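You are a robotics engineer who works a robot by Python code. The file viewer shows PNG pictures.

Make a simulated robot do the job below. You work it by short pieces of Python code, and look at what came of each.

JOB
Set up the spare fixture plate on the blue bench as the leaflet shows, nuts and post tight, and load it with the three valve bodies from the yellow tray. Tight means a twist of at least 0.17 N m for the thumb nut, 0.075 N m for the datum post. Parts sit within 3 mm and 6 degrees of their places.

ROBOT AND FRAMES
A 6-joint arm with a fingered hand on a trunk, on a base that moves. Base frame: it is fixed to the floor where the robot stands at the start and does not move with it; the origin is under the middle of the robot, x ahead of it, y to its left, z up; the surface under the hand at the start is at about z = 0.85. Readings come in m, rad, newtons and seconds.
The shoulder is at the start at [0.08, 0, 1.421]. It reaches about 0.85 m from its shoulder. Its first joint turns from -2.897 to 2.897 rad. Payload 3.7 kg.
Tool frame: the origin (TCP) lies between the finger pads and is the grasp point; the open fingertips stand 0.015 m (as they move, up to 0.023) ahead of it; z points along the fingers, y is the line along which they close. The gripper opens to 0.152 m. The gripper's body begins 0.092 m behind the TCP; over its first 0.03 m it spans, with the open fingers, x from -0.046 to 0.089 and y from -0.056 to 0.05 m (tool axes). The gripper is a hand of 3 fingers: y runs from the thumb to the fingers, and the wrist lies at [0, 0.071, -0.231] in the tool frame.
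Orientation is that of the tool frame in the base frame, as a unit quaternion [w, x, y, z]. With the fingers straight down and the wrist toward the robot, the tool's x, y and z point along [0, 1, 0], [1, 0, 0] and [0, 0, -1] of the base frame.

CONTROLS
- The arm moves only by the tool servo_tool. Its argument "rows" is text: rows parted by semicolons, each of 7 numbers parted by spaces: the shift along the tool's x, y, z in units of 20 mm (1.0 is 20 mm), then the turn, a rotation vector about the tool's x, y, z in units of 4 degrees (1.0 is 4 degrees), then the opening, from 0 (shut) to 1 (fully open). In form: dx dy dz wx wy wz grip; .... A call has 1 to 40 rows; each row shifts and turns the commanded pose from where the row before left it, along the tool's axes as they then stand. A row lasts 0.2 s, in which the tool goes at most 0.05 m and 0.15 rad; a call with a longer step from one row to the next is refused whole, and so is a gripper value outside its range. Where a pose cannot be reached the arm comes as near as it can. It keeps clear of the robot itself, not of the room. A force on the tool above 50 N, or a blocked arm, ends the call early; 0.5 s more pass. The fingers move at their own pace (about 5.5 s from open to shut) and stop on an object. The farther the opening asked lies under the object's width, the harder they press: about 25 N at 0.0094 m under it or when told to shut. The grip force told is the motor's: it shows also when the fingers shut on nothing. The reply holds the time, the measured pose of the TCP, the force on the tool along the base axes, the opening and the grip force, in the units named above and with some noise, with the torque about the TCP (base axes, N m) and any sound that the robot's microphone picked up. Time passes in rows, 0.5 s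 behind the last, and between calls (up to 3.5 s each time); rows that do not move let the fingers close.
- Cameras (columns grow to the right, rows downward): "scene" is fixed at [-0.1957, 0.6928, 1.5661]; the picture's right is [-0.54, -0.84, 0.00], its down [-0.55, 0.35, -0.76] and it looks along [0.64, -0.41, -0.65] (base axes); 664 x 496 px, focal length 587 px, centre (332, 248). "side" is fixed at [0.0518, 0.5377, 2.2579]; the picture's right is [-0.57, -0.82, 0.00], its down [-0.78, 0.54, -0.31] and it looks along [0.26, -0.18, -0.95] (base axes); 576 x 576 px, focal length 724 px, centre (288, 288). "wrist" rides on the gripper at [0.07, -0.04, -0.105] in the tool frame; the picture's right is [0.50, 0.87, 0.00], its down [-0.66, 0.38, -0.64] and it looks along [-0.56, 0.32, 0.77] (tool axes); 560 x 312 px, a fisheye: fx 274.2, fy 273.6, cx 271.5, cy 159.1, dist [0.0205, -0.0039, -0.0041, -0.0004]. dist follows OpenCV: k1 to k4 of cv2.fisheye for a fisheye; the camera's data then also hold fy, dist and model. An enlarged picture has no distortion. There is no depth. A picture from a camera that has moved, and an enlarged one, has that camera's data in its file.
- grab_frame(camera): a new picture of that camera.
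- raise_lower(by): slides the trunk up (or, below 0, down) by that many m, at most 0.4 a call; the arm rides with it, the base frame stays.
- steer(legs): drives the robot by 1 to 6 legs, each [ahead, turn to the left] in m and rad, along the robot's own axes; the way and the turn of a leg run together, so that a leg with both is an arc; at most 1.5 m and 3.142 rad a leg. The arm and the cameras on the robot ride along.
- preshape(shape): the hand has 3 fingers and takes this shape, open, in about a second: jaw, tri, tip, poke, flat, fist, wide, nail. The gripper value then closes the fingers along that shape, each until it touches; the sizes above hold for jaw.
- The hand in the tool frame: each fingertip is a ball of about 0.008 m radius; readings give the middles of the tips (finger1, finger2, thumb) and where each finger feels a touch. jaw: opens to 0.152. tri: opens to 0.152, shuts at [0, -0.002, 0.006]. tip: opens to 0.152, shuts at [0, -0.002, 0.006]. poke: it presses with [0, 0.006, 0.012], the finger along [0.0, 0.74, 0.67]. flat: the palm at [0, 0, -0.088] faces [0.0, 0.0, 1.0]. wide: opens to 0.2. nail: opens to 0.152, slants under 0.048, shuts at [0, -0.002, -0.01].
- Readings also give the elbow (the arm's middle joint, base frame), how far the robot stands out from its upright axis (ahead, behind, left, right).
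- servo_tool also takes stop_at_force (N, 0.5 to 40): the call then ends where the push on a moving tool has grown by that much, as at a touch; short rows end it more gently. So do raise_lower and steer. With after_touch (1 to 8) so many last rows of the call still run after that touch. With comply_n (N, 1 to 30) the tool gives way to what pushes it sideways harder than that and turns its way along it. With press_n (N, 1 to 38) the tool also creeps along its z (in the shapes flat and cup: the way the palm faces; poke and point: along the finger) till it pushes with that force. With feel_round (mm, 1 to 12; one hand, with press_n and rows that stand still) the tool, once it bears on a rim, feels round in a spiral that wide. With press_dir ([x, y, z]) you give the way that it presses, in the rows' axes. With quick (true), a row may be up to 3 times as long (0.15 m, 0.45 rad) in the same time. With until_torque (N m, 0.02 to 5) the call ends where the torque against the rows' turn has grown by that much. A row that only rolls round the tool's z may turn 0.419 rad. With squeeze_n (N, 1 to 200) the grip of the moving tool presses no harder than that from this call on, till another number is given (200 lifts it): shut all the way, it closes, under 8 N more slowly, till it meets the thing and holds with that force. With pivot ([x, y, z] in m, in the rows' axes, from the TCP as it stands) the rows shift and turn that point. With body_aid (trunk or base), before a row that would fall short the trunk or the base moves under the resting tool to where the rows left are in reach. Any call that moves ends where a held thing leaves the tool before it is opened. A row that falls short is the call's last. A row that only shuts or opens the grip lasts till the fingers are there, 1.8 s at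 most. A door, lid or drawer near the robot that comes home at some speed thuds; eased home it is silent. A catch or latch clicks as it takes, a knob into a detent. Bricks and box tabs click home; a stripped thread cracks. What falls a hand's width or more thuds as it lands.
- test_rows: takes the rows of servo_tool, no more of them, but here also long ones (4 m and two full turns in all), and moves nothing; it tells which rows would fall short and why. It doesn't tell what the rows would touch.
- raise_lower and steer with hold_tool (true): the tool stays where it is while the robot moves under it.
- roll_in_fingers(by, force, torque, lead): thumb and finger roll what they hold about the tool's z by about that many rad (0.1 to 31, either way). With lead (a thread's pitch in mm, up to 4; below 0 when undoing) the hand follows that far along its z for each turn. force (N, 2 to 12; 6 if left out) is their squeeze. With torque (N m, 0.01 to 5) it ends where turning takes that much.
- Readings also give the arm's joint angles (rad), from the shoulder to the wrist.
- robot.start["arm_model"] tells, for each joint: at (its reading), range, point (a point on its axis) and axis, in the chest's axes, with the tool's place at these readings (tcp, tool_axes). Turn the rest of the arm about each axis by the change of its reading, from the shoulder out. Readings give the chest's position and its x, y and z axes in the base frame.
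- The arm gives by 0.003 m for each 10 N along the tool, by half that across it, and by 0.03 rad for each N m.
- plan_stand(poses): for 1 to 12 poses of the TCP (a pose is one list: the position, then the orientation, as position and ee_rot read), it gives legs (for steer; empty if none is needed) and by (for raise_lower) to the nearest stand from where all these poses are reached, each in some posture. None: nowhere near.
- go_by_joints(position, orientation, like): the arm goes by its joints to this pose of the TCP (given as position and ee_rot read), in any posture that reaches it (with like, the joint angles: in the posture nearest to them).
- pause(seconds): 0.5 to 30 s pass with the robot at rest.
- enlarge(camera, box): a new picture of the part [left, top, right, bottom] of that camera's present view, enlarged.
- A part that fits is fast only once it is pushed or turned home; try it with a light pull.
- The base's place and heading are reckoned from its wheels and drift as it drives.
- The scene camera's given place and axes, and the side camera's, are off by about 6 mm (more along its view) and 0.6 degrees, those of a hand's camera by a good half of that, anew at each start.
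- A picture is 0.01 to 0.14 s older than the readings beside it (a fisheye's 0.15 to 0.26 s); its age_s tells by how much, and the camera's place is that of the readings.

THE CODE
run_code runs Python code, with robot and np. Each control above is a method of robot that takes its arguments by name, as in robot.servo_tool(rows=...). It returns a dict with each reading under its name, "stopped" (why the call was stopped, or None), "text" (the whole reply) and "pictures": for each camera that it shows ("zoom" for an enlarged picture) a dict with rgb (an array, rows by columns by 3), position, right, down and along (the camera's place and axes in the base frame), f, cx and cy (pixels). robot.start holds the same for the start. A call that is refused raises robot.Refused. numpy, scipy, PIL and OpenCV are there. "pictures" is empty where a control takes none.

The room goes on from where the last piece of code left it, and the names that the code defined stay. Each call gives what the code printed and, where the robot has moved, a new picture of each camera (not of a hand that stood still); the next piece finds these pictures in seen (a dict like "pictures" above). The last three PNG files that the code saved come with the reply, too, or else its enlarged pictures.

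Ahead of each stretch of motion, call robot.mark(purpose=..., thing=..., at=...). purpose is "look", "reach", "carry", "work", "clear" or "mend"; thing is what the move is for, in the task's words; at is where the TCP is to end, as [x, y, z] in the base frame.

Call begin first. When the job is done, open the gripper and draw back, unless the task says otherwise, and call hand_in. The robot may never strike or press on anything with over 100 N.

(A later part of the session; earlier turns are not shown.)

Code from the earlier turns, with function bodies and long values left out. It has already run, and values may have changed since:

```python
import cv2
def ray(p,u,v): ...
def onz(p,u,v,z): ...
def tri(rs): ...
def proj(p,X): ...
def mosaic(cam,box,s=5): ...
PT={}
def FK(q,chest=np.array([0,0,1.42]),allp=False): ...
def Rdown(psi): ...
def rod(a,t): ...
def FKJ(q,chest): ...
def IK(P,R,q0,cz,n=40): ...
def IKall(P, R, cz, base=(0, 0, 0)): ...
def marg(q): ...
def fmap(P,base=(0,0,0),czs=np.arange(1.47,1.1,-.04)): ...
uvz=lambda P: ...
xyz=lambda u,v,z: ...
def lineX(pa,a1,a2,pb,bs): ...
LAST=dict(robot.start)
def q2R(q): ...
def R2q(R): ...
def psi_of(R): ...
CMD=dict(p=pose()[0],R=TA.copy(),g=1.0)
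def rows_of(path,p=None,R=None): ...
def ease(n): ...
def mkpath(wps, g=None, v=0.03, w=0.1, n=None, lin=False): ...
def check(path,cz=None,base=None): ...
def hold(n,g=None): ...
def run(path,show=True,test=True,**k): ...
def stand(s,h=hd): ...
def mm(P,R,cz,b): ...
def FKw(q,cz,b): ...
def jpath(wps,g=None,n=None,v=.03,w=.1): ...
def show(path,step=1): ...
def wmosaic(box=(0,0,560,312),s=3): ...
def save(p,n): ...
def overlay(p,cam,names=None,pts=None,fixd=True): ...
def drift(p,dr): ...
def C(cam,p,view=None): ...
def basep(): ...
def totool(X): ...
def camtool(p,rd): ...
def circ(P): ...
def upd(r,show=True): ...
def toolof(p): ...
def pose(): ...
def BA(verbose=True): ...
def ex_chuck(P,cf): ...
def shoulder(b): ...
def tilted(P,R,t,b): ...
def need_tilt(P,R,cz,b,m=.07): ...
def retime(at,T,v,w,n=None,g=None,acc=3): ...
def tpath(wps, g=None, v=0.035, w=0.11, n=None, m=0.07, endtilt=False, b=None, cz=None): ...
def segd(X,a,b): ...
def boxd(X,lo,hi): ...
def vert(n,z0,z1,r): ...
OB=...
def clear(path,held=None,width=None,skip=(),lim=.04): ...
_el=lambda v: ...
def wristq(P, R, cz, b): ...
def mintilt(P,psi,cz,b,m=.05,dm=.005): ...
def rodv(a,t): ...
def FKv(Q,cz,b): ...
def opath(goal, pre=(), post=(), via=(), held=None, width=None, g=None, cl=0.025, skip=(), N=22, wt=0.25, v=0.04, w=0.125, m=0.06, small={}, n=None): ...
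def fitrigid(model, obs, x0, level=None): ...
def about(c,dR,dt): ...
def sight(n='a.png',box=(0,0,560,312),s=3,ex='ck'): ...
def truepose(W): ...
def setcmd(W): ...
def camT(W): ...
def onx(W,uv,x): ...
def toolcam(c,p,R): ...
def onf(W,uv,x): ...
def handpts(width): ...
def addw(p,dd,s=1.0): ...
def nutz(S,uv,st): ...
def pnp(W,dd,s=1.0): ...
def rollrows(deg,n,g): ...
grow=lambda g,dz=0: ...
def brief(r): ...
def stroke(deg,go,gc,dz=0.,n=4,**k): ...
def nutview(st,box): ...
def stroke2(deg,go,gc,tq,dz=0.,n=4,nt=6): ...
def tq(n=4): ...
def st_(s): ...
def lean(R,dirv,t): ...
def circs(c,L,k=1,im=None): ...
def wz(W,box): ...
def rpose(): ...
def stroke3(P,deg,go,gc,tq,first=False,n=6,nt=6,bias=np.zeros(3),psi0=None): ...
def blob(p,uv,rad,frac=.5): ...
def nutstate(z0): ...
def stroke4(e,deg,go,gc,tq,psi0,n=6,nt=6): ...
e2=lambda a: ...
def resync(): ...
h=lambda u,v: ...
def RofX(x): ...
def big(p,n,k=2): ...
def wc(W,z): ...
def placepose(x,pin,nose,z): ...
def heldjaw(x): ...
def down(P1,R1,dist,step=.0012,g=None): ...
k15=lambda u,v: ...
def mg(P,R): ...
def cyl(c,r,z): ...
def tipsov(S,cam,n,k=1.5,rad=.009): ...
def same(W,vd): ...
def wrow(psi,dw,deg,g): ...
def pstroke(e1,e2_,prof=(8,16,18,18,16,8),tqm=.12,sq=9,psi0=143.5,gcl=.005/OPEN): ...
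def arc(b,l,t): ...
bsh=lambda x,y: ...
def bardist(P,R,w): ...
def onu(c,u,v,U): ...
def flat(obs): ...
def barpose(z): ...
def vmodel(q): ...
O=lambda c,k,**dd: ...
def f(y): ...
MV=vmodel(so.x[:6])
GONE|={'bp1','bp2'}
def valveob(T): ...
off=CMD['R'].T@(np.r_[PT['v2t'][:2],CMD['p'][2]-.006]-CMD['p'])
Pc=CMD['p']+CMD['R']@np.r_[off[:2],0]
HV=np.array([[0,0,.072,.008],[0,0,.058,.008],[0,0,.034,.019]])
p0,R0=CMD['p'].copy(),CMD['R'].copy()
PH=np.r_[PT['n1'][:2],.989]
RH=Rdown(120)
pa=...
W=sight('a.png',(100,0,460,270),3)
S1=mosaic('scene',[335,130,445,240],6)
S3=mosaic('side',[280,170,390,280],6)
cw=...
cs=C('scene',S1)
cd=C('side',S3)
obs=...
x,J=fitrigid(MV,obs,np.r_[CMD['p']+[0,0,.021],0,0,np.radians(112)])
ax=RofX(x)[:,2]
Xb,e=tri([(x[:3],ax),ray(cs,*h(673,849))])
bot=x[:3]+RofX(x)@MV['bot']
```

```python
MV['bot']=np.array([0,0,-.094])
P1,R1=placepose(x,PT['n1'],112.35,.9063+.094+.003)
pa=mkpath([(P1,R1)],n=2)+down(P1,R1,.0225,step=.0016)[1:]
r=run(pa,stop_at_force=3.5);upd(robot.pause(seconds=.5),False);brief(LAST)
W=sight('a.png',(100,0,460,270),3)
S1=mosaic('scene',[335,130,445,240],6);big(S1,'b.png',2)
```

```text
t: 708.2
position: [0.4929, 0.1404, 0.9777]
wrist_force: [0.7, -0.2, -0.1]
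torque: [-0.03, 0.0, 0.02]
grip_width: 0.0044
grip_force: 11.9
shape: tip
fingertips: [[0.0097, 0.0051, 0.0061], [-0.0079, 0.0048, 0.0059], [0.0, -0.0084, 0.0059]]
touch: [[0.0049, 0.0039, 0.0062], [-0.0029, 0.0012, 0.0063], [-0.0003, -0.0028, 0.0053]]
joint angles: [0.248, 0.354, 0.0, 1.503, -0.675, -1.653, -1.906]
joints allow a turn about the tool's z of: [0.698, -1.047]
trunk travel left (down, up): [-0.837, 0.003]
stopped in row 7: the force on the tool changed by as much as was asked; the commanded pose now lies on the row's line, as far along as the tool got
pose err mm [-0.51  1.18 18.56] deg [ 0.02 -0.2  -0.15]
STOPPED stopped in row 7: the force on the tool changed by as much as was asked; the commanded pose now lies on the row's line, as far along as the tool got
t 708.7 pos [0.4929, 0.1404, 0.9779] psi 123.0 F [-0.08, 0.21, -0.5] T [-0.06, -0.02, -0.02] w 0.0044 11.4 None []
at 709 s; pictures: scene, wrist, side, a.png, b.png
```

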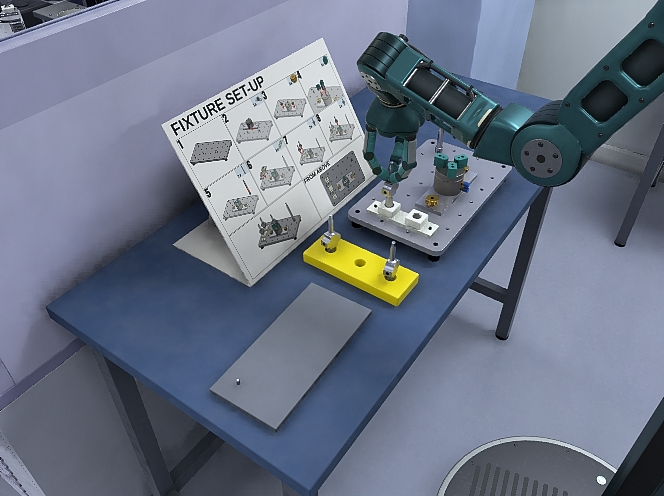

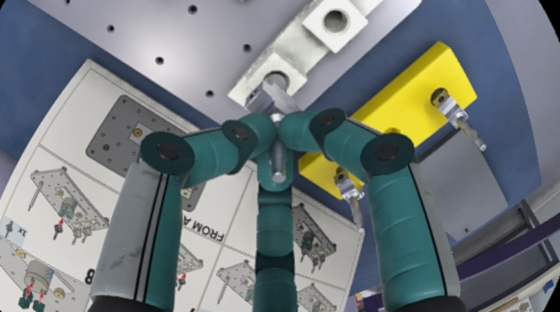

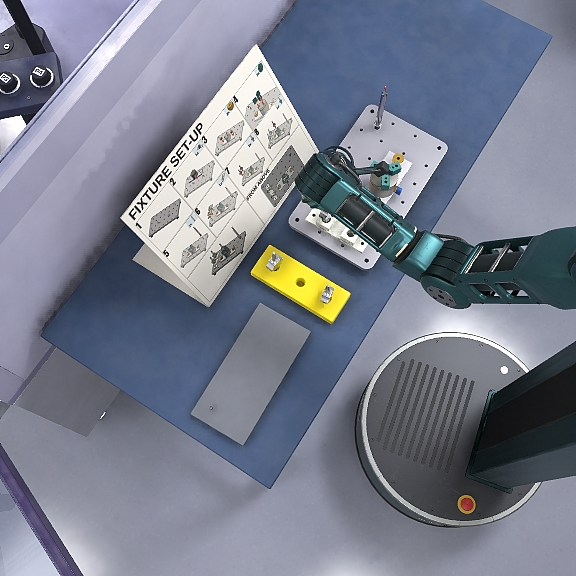

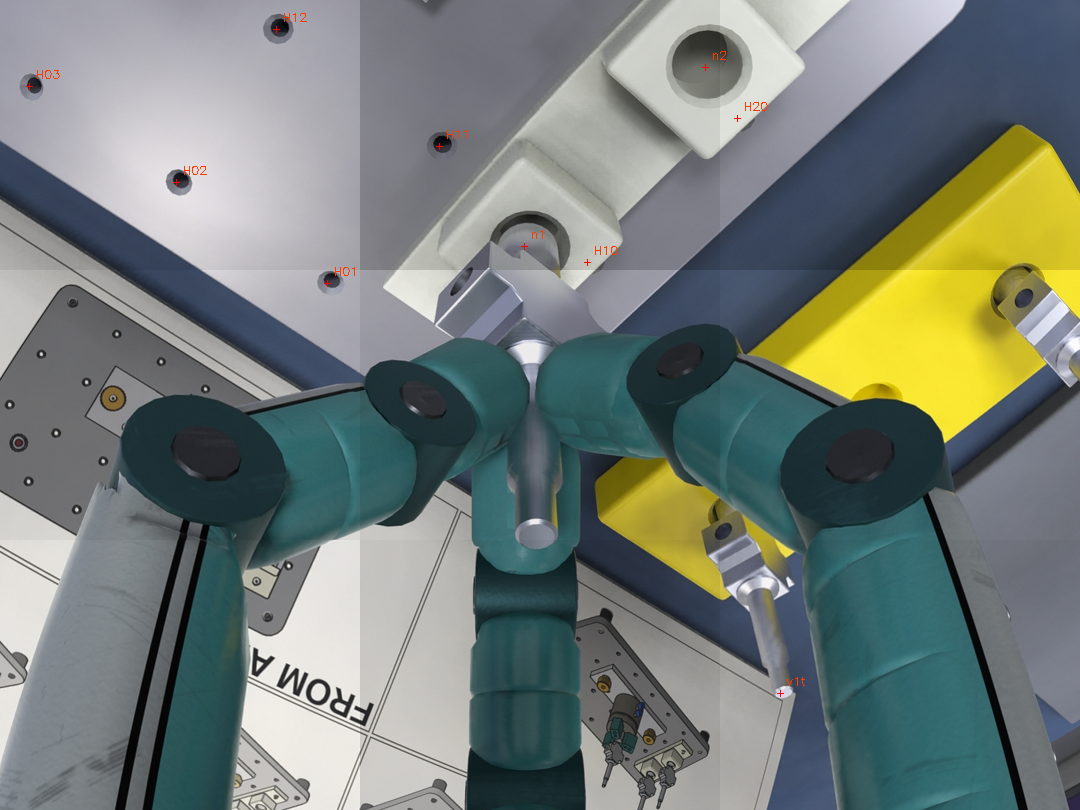

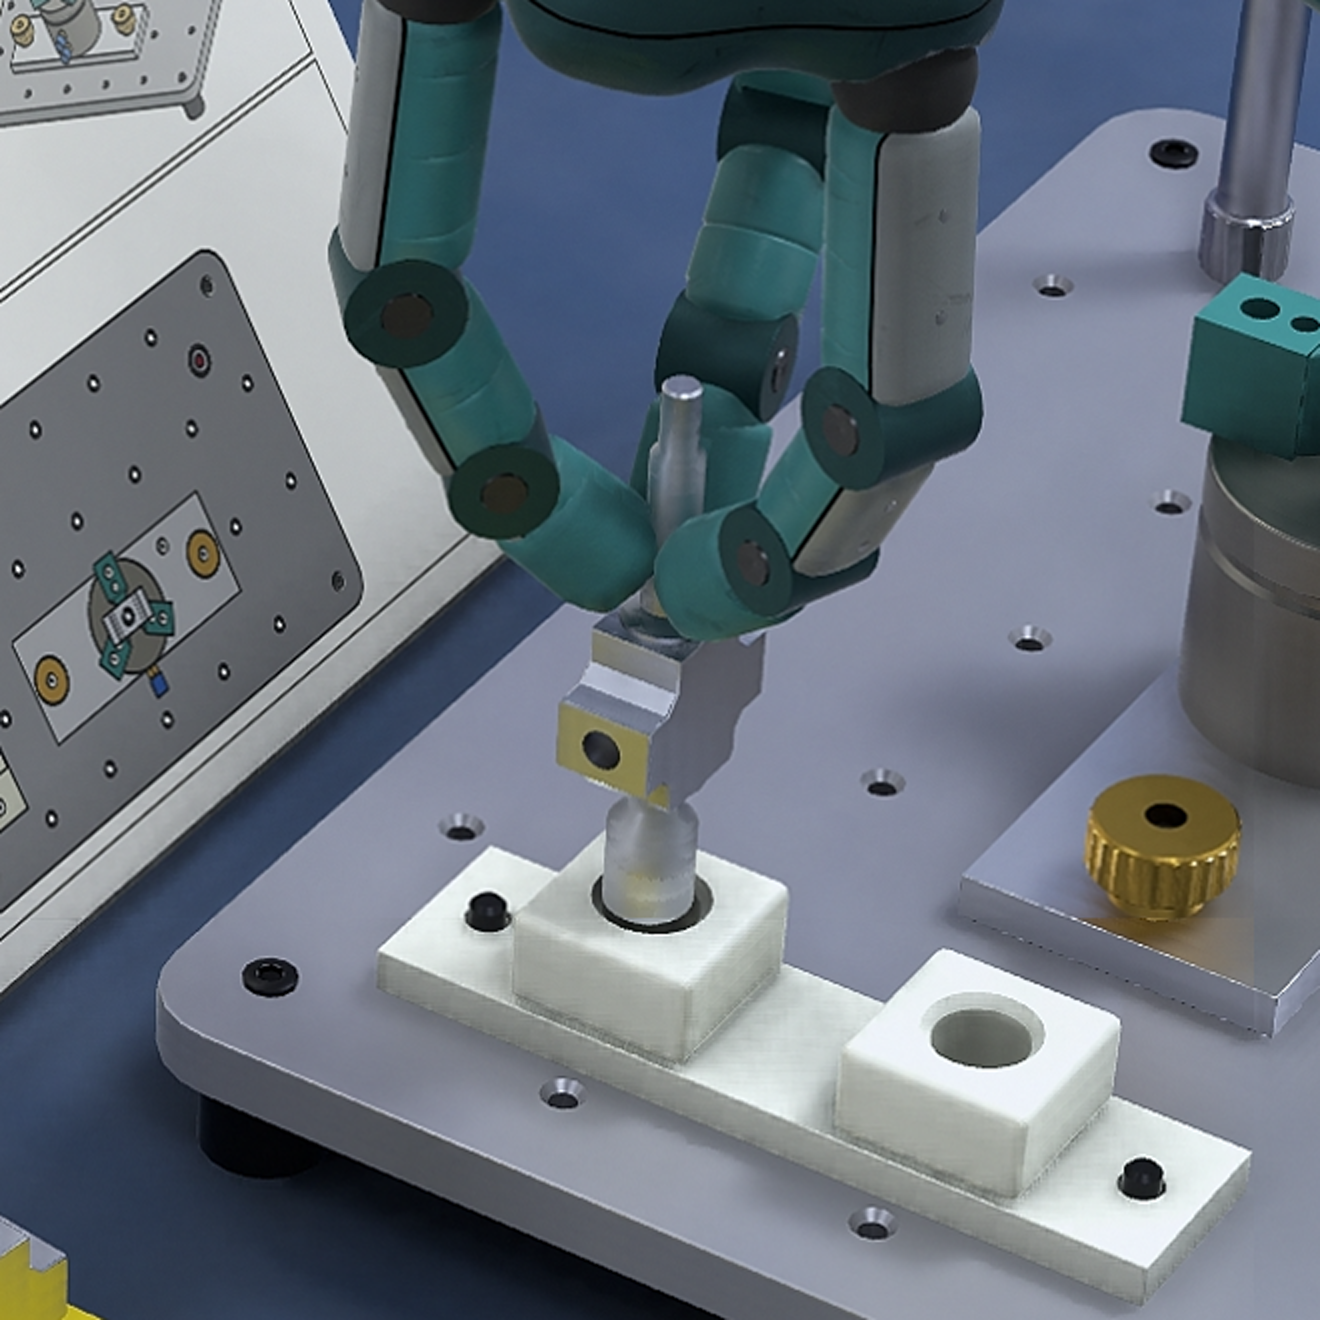

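```python
import inspect
cw=pnp(W,dict(H12=(278,29),H03=(32,86),H02=(179,182),H11=(442,145),H01=(330,282),n2=(709,67),v1t=(784,692)),3)
cs=C('scene',S1)
ob=O(cw,1,tip=(536,533),om=(461,282),amp=(491,269),amm=(436,324),bmp=(491,242),tmp=(523,318))+O(cs,2,tip=(682,386),op=(601,749),apm=(560,701),app=(649,733),bpm=(557,766),bpp=(645,798),amp=(767,633))
x1,J1=fitrigid(MV,ob,x)
print(x1,J1['bot'],J1['tip'],PT['n1'],CMD['p'])
print(robot.pause(seconds=0.5)['text'] if 0 else '')
big(S1,'a.png',2);save(W['rgb'],'b.png')
```

```text
pnp max res 1.2 vd [-0.0004  0.0001  0.0001 -0.0006 -0.0016  0.0009] tool [0.4963 0.1347 0.9776] psi 122.63 z [ 0.0057  0.0094 -0.9999]
fit res [-0.8  1.   2.2  0.3 -2.  -1.3 -1.1  0.8 -0.1 -1.   1.6  0.1  1.6  0.7
  0.5  0.5  0.2 -0.1 -0.3  1.4 -0.4 -1.  -0.7  0.7 -0.9 -1.2] tilt [0.15 0.03] yaw 111.75
[0.4948 0.1351 0.9997 0.0026 0.0006 1.9504] [0.4947 0.1354 0.9057] [0.4948 0.1351 0.9997] [0.4946 0.1341 0.9063] [0.4963 0.1347 0.9776]
at 709 s; pictures: a.png, b.png
```

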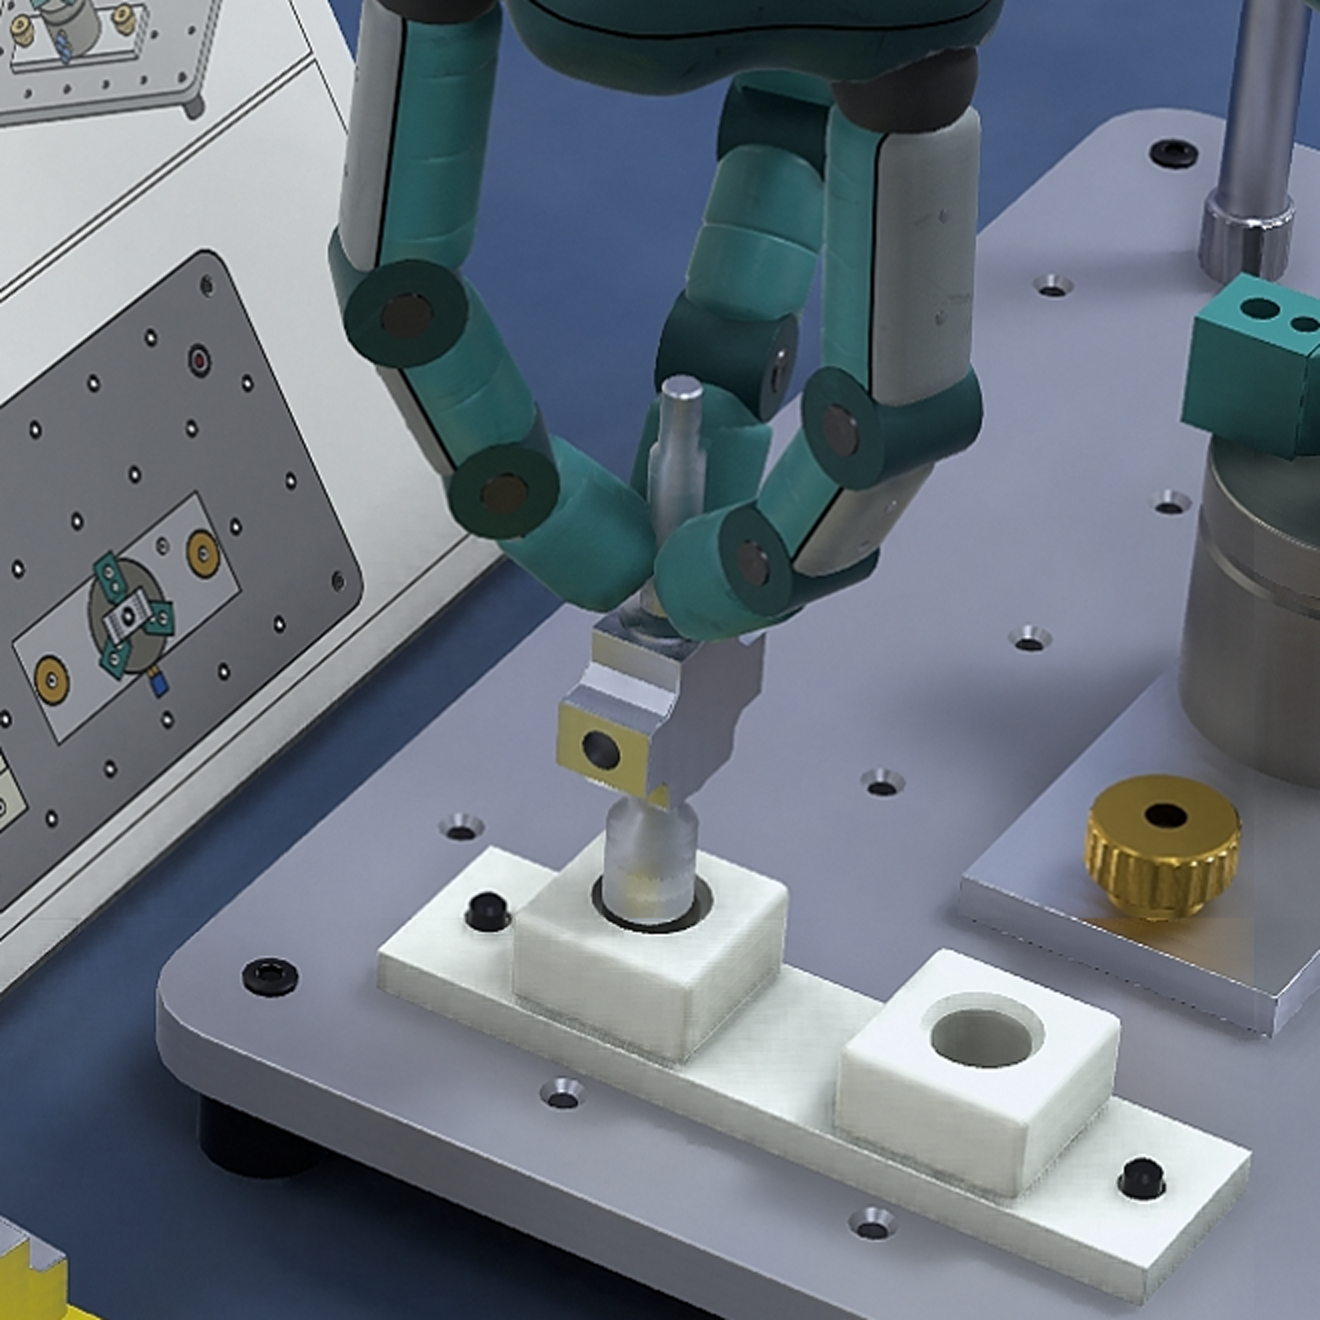

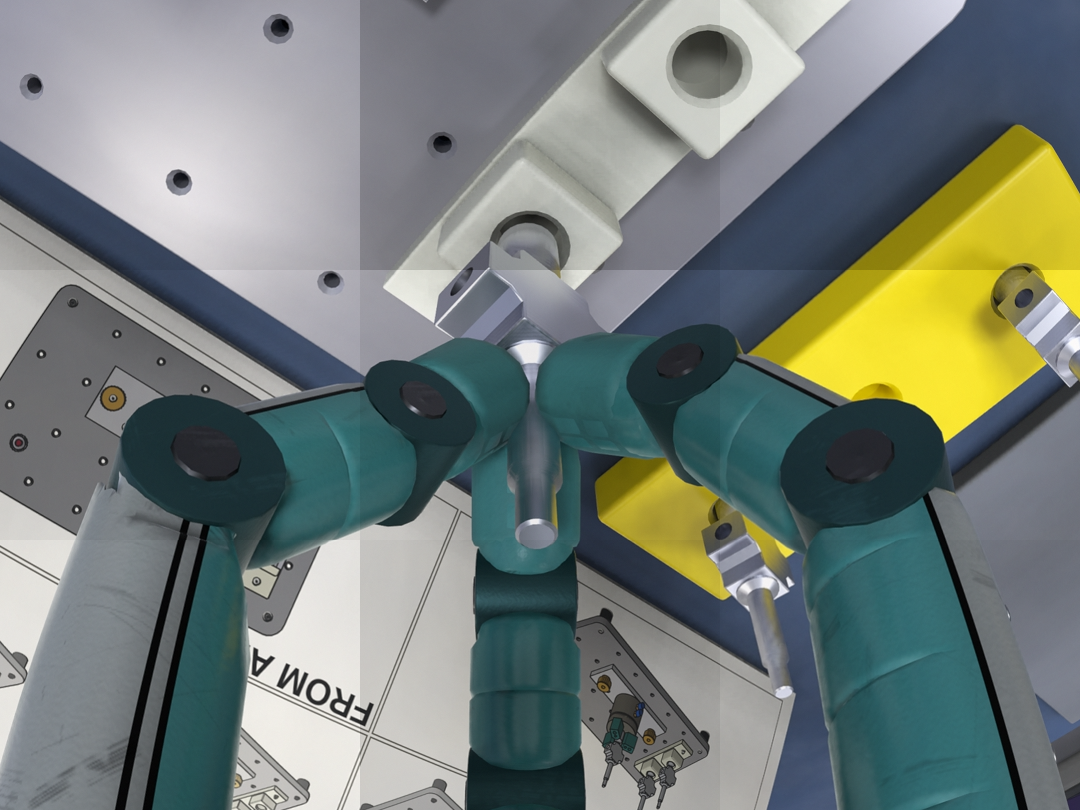

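```python
def ov(cam,items,box,k,name):
    im=cv2.resize(cam['rgb'][box[1]:box[3],box[0]:box[2]],None,fx=k,fy=k,interpolation=cv2.INTER_CUBIC)
    for c,r,col in items:
        a=np.linspace(0,2*np.pi,48);X=np.array(c)+r*np.c_[np.cos(a),np.sin(a),0*a]
        for u in (proj(cam,X)-box[:2])*k: cv2.circle(im,(int(round(u[0]-.5)),int(round(u[1]-.5))),1,col,-1)
    save(im,name)
it=[(PT['n1'],.009,(255,0,0)),(J1['bot'],.007,(0,255,0)),(PT['n2'],.009,(255,0,0))]
ov(cw,it,[430,130,630,330],5,'a.png');ov(cs,it,[260,390,410,540],7,'b.png')
```

```text
at 709 s; pictures: a.png, b.png
```

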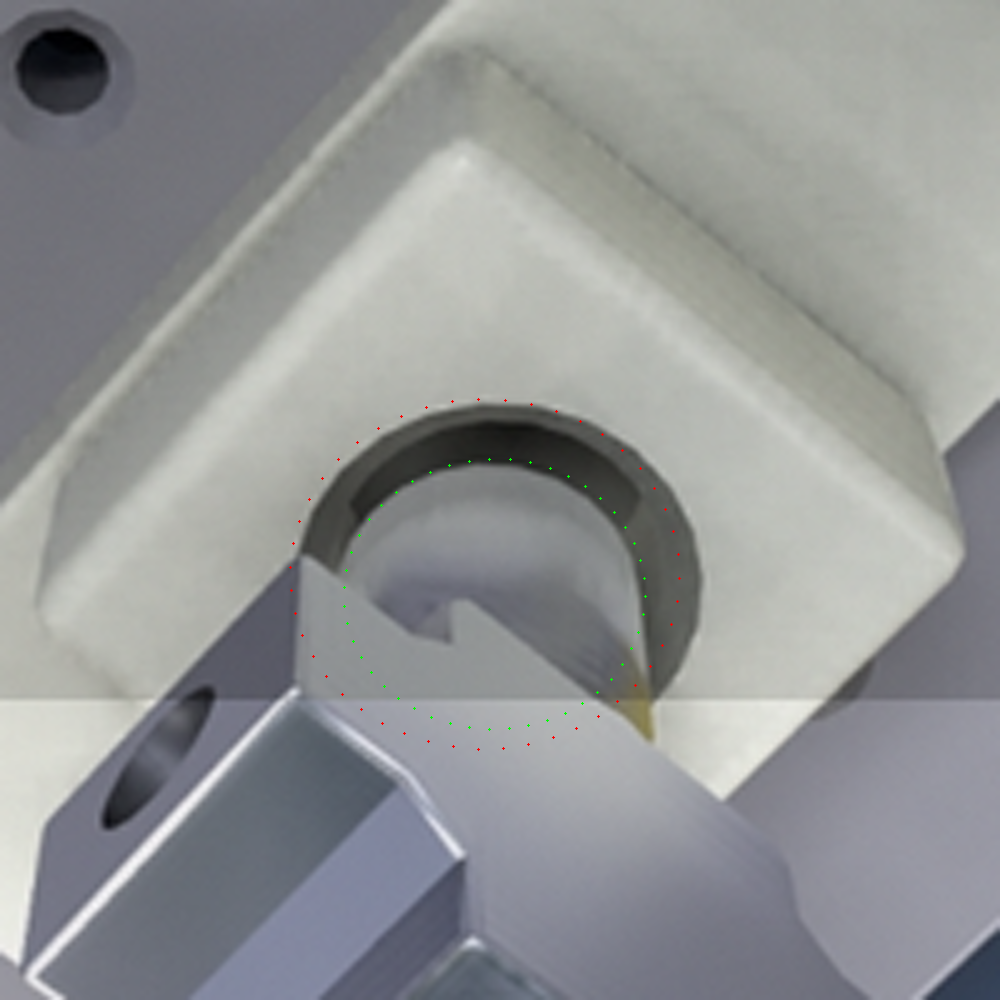

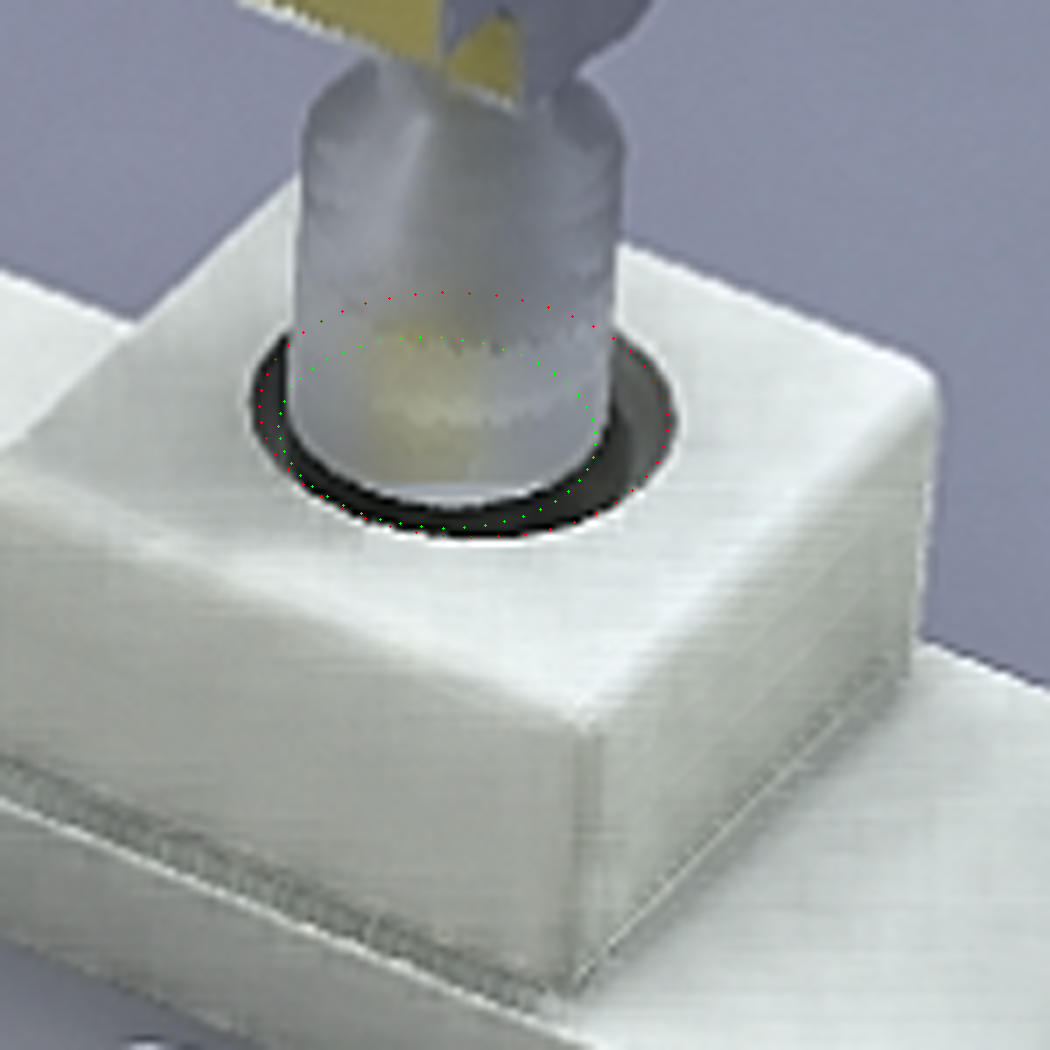

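```python
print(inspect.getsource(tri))
uw=lambda u,v:np.array([430+u/5,130+v/5]);us=lambda u,v:np.array([260+u/7,390+v/7])
a=tri([(cw,uw(500,580)),(cs,us(465,415))]) if 0 else None
for z in(.9063,.9068,.9073):
    print(z,(onz(cw,uw(489,598),z)-onz(cw,uw(500,580),.9063))*1000,(onz(cs,us(450,416),z)-onz(cs,us(465,415),.9063))*1000)
print(onz(cw,uw(500,580),.9063),onz(cs,us(465,415),.9063),cw['position'],LAST.get('force'))
```

```text
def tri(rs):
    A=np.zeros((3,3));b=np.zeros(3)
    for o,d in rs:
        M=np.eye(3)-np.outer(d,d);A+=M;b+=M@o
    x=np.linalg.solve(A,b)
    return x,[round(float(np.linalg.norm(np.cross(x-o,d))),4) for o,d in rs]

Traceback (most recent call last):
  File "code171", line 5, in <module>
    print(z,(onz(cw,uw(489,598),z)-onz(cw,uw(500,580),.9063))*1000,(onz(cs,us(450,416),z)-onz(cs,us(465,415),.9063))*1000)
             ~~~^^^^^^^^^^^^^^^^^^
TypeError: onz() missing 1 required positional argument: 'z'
at 709 s; pictures: none, as the robot has not moved
```

```python
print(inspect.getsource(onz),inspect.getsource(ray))
for z in(.9058,.9063,.9068,.9073):
    print(z,(onz(cw,*uw(489,598),z)-onz(cw,*uw(500,580),.9063))*1000,(onz(cs,*us(450,416),z)-onz(cs,*us(465,415),.9063))*1000)
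print(onz(cw,*uw(500,580),.9063),onz(cs,*us(465,415),.9063),cw['position']);print(LAST['text'])
```

```text
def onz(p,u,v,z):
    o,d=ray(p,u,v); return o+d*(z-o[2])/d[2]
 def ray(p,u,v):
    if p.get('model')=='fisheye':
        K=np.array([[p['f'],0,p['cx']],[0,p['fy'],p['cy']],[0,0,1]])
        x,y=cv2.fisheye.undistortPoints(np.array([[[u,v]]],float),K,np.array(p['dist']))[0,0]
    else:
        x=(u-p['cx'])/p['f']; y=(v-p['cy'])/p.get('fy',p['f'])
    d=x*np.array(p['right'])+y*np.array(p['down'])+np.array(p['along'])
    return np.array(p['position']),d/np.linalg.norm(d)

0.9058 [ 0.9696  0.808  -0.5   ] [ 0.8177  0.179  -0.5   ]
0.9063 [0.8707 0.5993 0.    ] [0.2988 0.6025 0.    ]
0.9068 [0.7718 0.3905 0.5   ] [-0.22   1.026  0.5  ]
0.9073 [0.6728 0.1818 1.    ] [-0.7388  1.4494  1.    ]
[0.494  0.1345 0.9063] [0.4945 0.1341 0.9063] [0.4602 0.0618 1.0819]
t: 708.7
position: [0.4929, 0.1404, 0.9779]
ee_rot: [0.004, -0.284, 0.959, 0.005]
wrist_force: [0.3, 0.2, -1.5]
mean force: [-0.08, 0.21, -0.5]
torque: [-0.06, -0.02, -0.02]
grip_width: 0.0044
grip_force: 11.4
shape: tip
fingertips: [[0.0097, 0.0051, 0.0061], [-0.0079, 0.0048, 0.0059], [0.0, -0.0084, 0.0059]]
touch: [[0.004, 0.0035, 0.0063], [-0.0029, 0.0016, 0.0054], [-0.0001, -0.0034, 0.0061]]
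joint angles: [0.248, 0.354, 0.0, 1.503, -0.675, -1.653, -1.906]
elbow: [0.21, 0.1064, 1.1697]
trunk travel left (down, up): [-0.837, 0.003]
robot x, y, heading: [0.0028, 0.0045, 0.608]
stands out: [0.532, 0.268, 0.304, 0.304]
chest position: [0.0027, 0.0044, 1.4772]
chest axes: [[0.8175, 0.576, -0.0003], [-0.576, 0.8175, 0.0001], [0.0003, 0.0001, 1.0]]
at 709 s; pictures: none, as the robot has not moved
```

```python
P0,R0=CMD['p'].copy(),CMD['R'].copy()
P1=P0+[-.0008,-.0007,.0012]
robot.mark(purpose='mend',thing='first valve body',at=list(P1))
r=run([(P0+[0,0,.0008],R0,0.),(P0+[-.0004,-.0003,.0013],R0,0.),(P1,R0,0.),(P1,R0,0.),(P1,R0,0.)])
W=sight('c.png',(100,0,460,270),3);S1=mosaic('scene',[335,130,445,240],6)
cs=C('scene',S1)
def crop(p,box,k,name):save(cv2.resize(p['rgb'][box[1]:box[3],box[0]:box[2]],None,fx=k,fy=k,interpolation=cv2.INTER_CUBIC),name)
crop(W,[430,130,630,330],5,'a.png');crop(S1,[260,390,410,540],7,'b.png')
```

```text
t: 709.7
position: [0.4908, 0.141, 0.9815]
wrist_force: [-0.3, 0.7, -0.8]
mean force: [-0.25, 0.4, -0.69]
torque: [0.03, 0.02, -0.03]
grip_width: 0.0044
grip_force: 12.0
shape: tip
fingertips: [[0.0097, 0.0051, 0.0061], [-0.0079, 0.0048, 0.0059], [0.0, -0.0084, 0.0059]]
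touch: [[0.0044, 0.0028, 0.0058], [-0.0031, 0.0017, 0.0059], [-0.0001, -0.0039, 0.0058]]
joint angles: [0.248, 0.353, 0.0, 1.513, -0.675, -1.66, -1.911]
joints allow a turn about the tool's z of: [0.698, -1.047]
trunk travel left (down, up): [-0.837, 0.003]
pose err mm [-0.28  0.42 -0.  ] deg [-0.02  0.06  0.12]
at 710 s; pictures: scene, wrist, side, c.png, a.png, b.png
```

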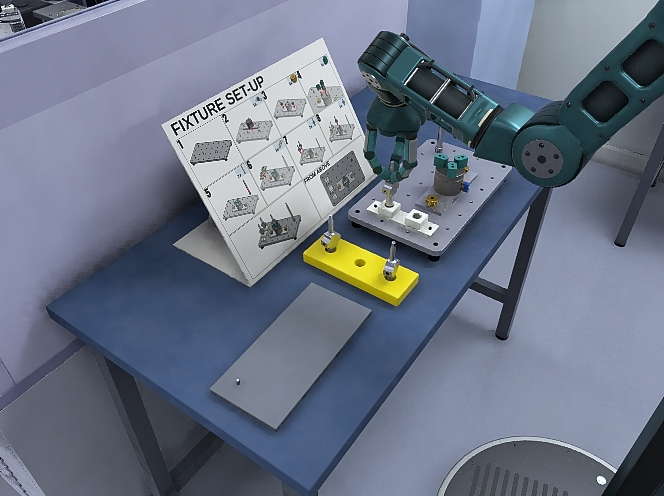

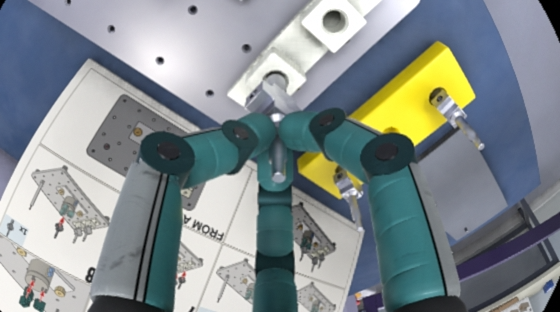

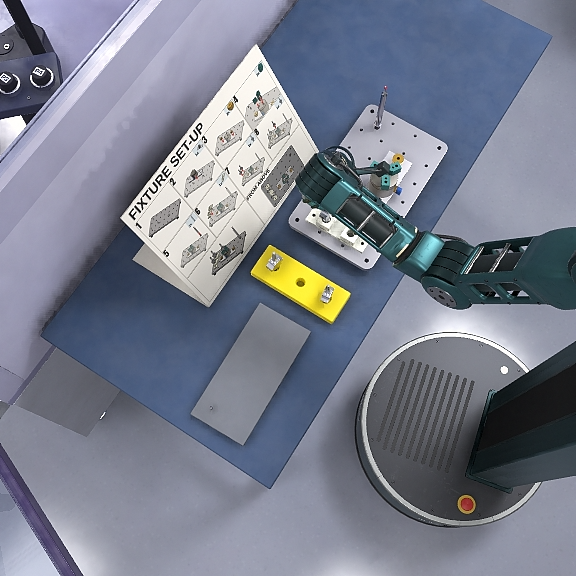

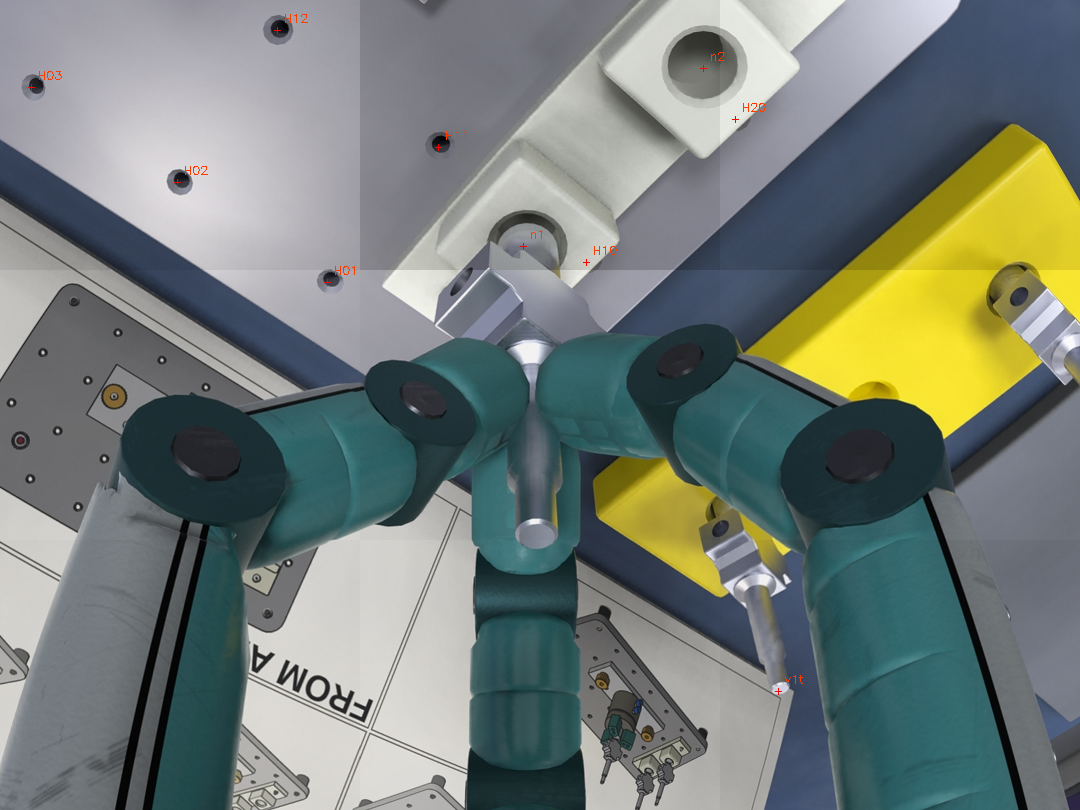

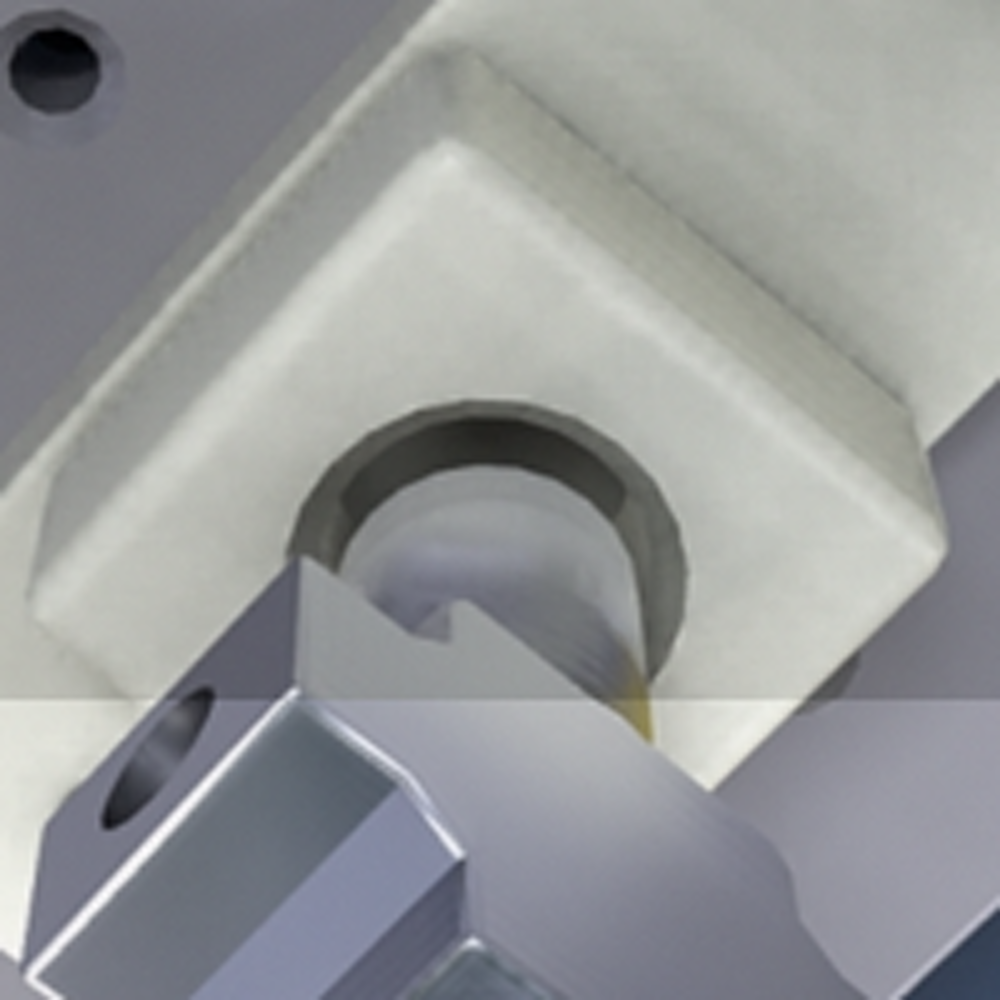

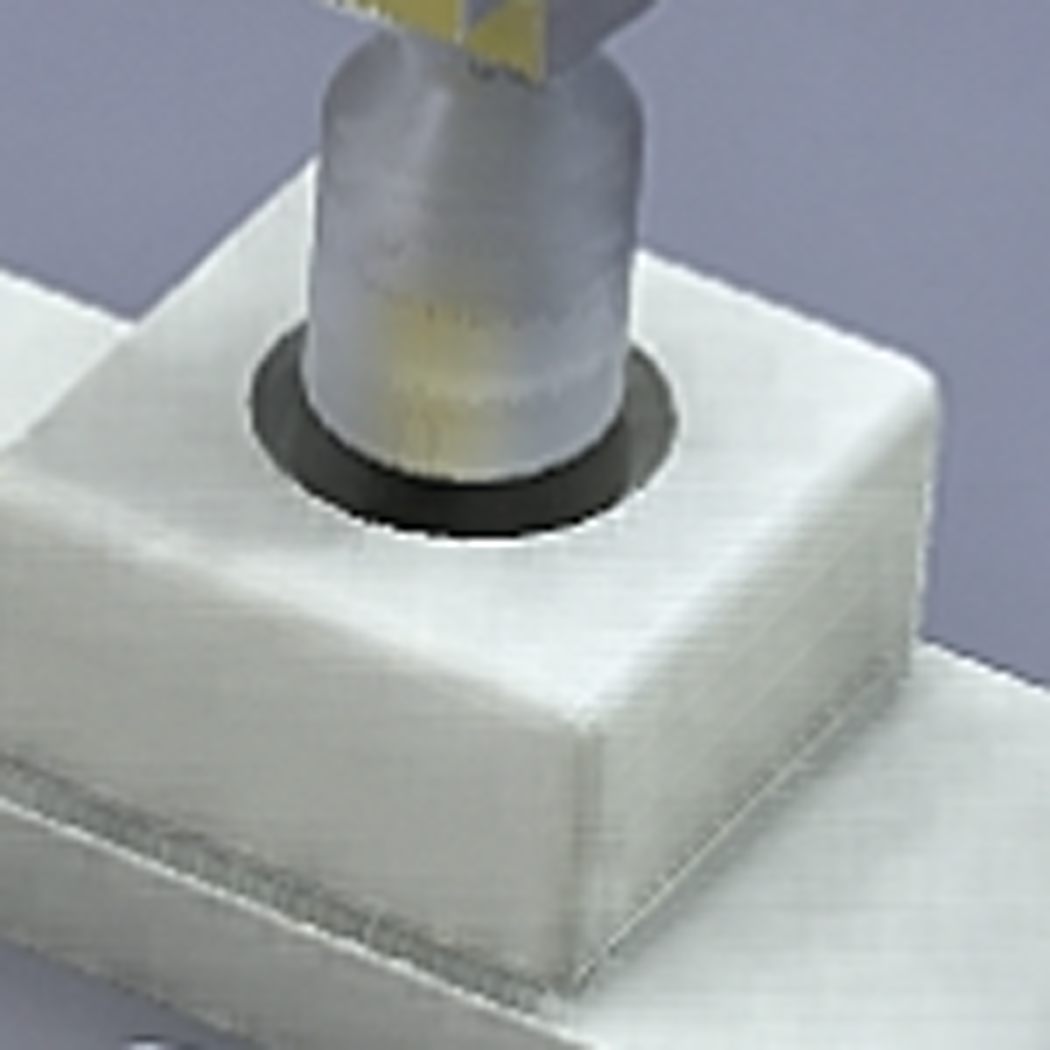

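```python
cw=C('wrist',W)
def reloff(cw,cs,w_obj,w_hole,s_obj,s_hole,zh):
    hw=onz(cw,*w_hole,zh);hs=onz(cs,*s_hole,zh)
    o1,d1=ray(cw,*w_obj);o2,d2=ray(cs,*s_obj)
    x,e=tri([(o1-hw,d1),(o2-hs,d2)]);print('offset mm',(x*1000).round(2),e);return x
d=reloff(cw,cs,uw(489,600),uw(486,574),us(465,392),us(465,415),.9063)
```

```text
offset mm [-0.05  0.42  1.63] [0.0002, 0.0002]
at 710 s; pictures: none, as the robot has not moved
```

```python
P1=CMD['p']+[-.0002,-.0005,0];R1=CMD['R'].copy()
robot.mark(purpose='carry',thing='first valve body',at=list(P1-[0,0,.018]))
r=run(down(P1,R1,.020,.0014),stop_at_force=3)
print(pose()[0],P1)
S1=mosaic('scene',[335,130,445,240],6);big(S1,'a.png',2)
```

```text
t: 713.7
position: [0.4912, 0.1399, 0.9624]
wrist_force: [0.2, 0.3, -0.1]
torque: [-0.02, 0.0, 0.0]
grip_width: 0.0037
grip_force: 11.5
shape: tip
fingertips: [[0.009, 0.0048, 0.0051], [-0.0079, 0.0048, 0.0059], [0.0, -0.0084, 0.0059]]
touch: [[0.0033, 0.0036, 0.0054], [-0.0031, 0.0026, 0.0061], [0.0001, -0.0032, 0.0066]]
joint angles: [0.248, 0.346, 0.0, 1.457, -0.674, -1.609, -1.873]
joints allow a turn about the tool's z of: [0.698, -1.047]
trunk travel left (down, up): [-0.837, 0.003]
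stopped in row 16: the force on the tool changed by as much as was asked; the commanded pose now lies on the row's line, as far along as the tool got
pose err mm [-0.15  0.12  3.41] deg [-0.01  0.04  0.11]
STOPPED stopped in row 16: the force on the tool changed by as much as was asked; the commanded pose now lies on the row's line, as far along as the tool got
[0.4951 0.1336 0.9623] [0.4953 0.1335 0.9788]
at 714 s; pictures: scene, wrist, side, a.png
```

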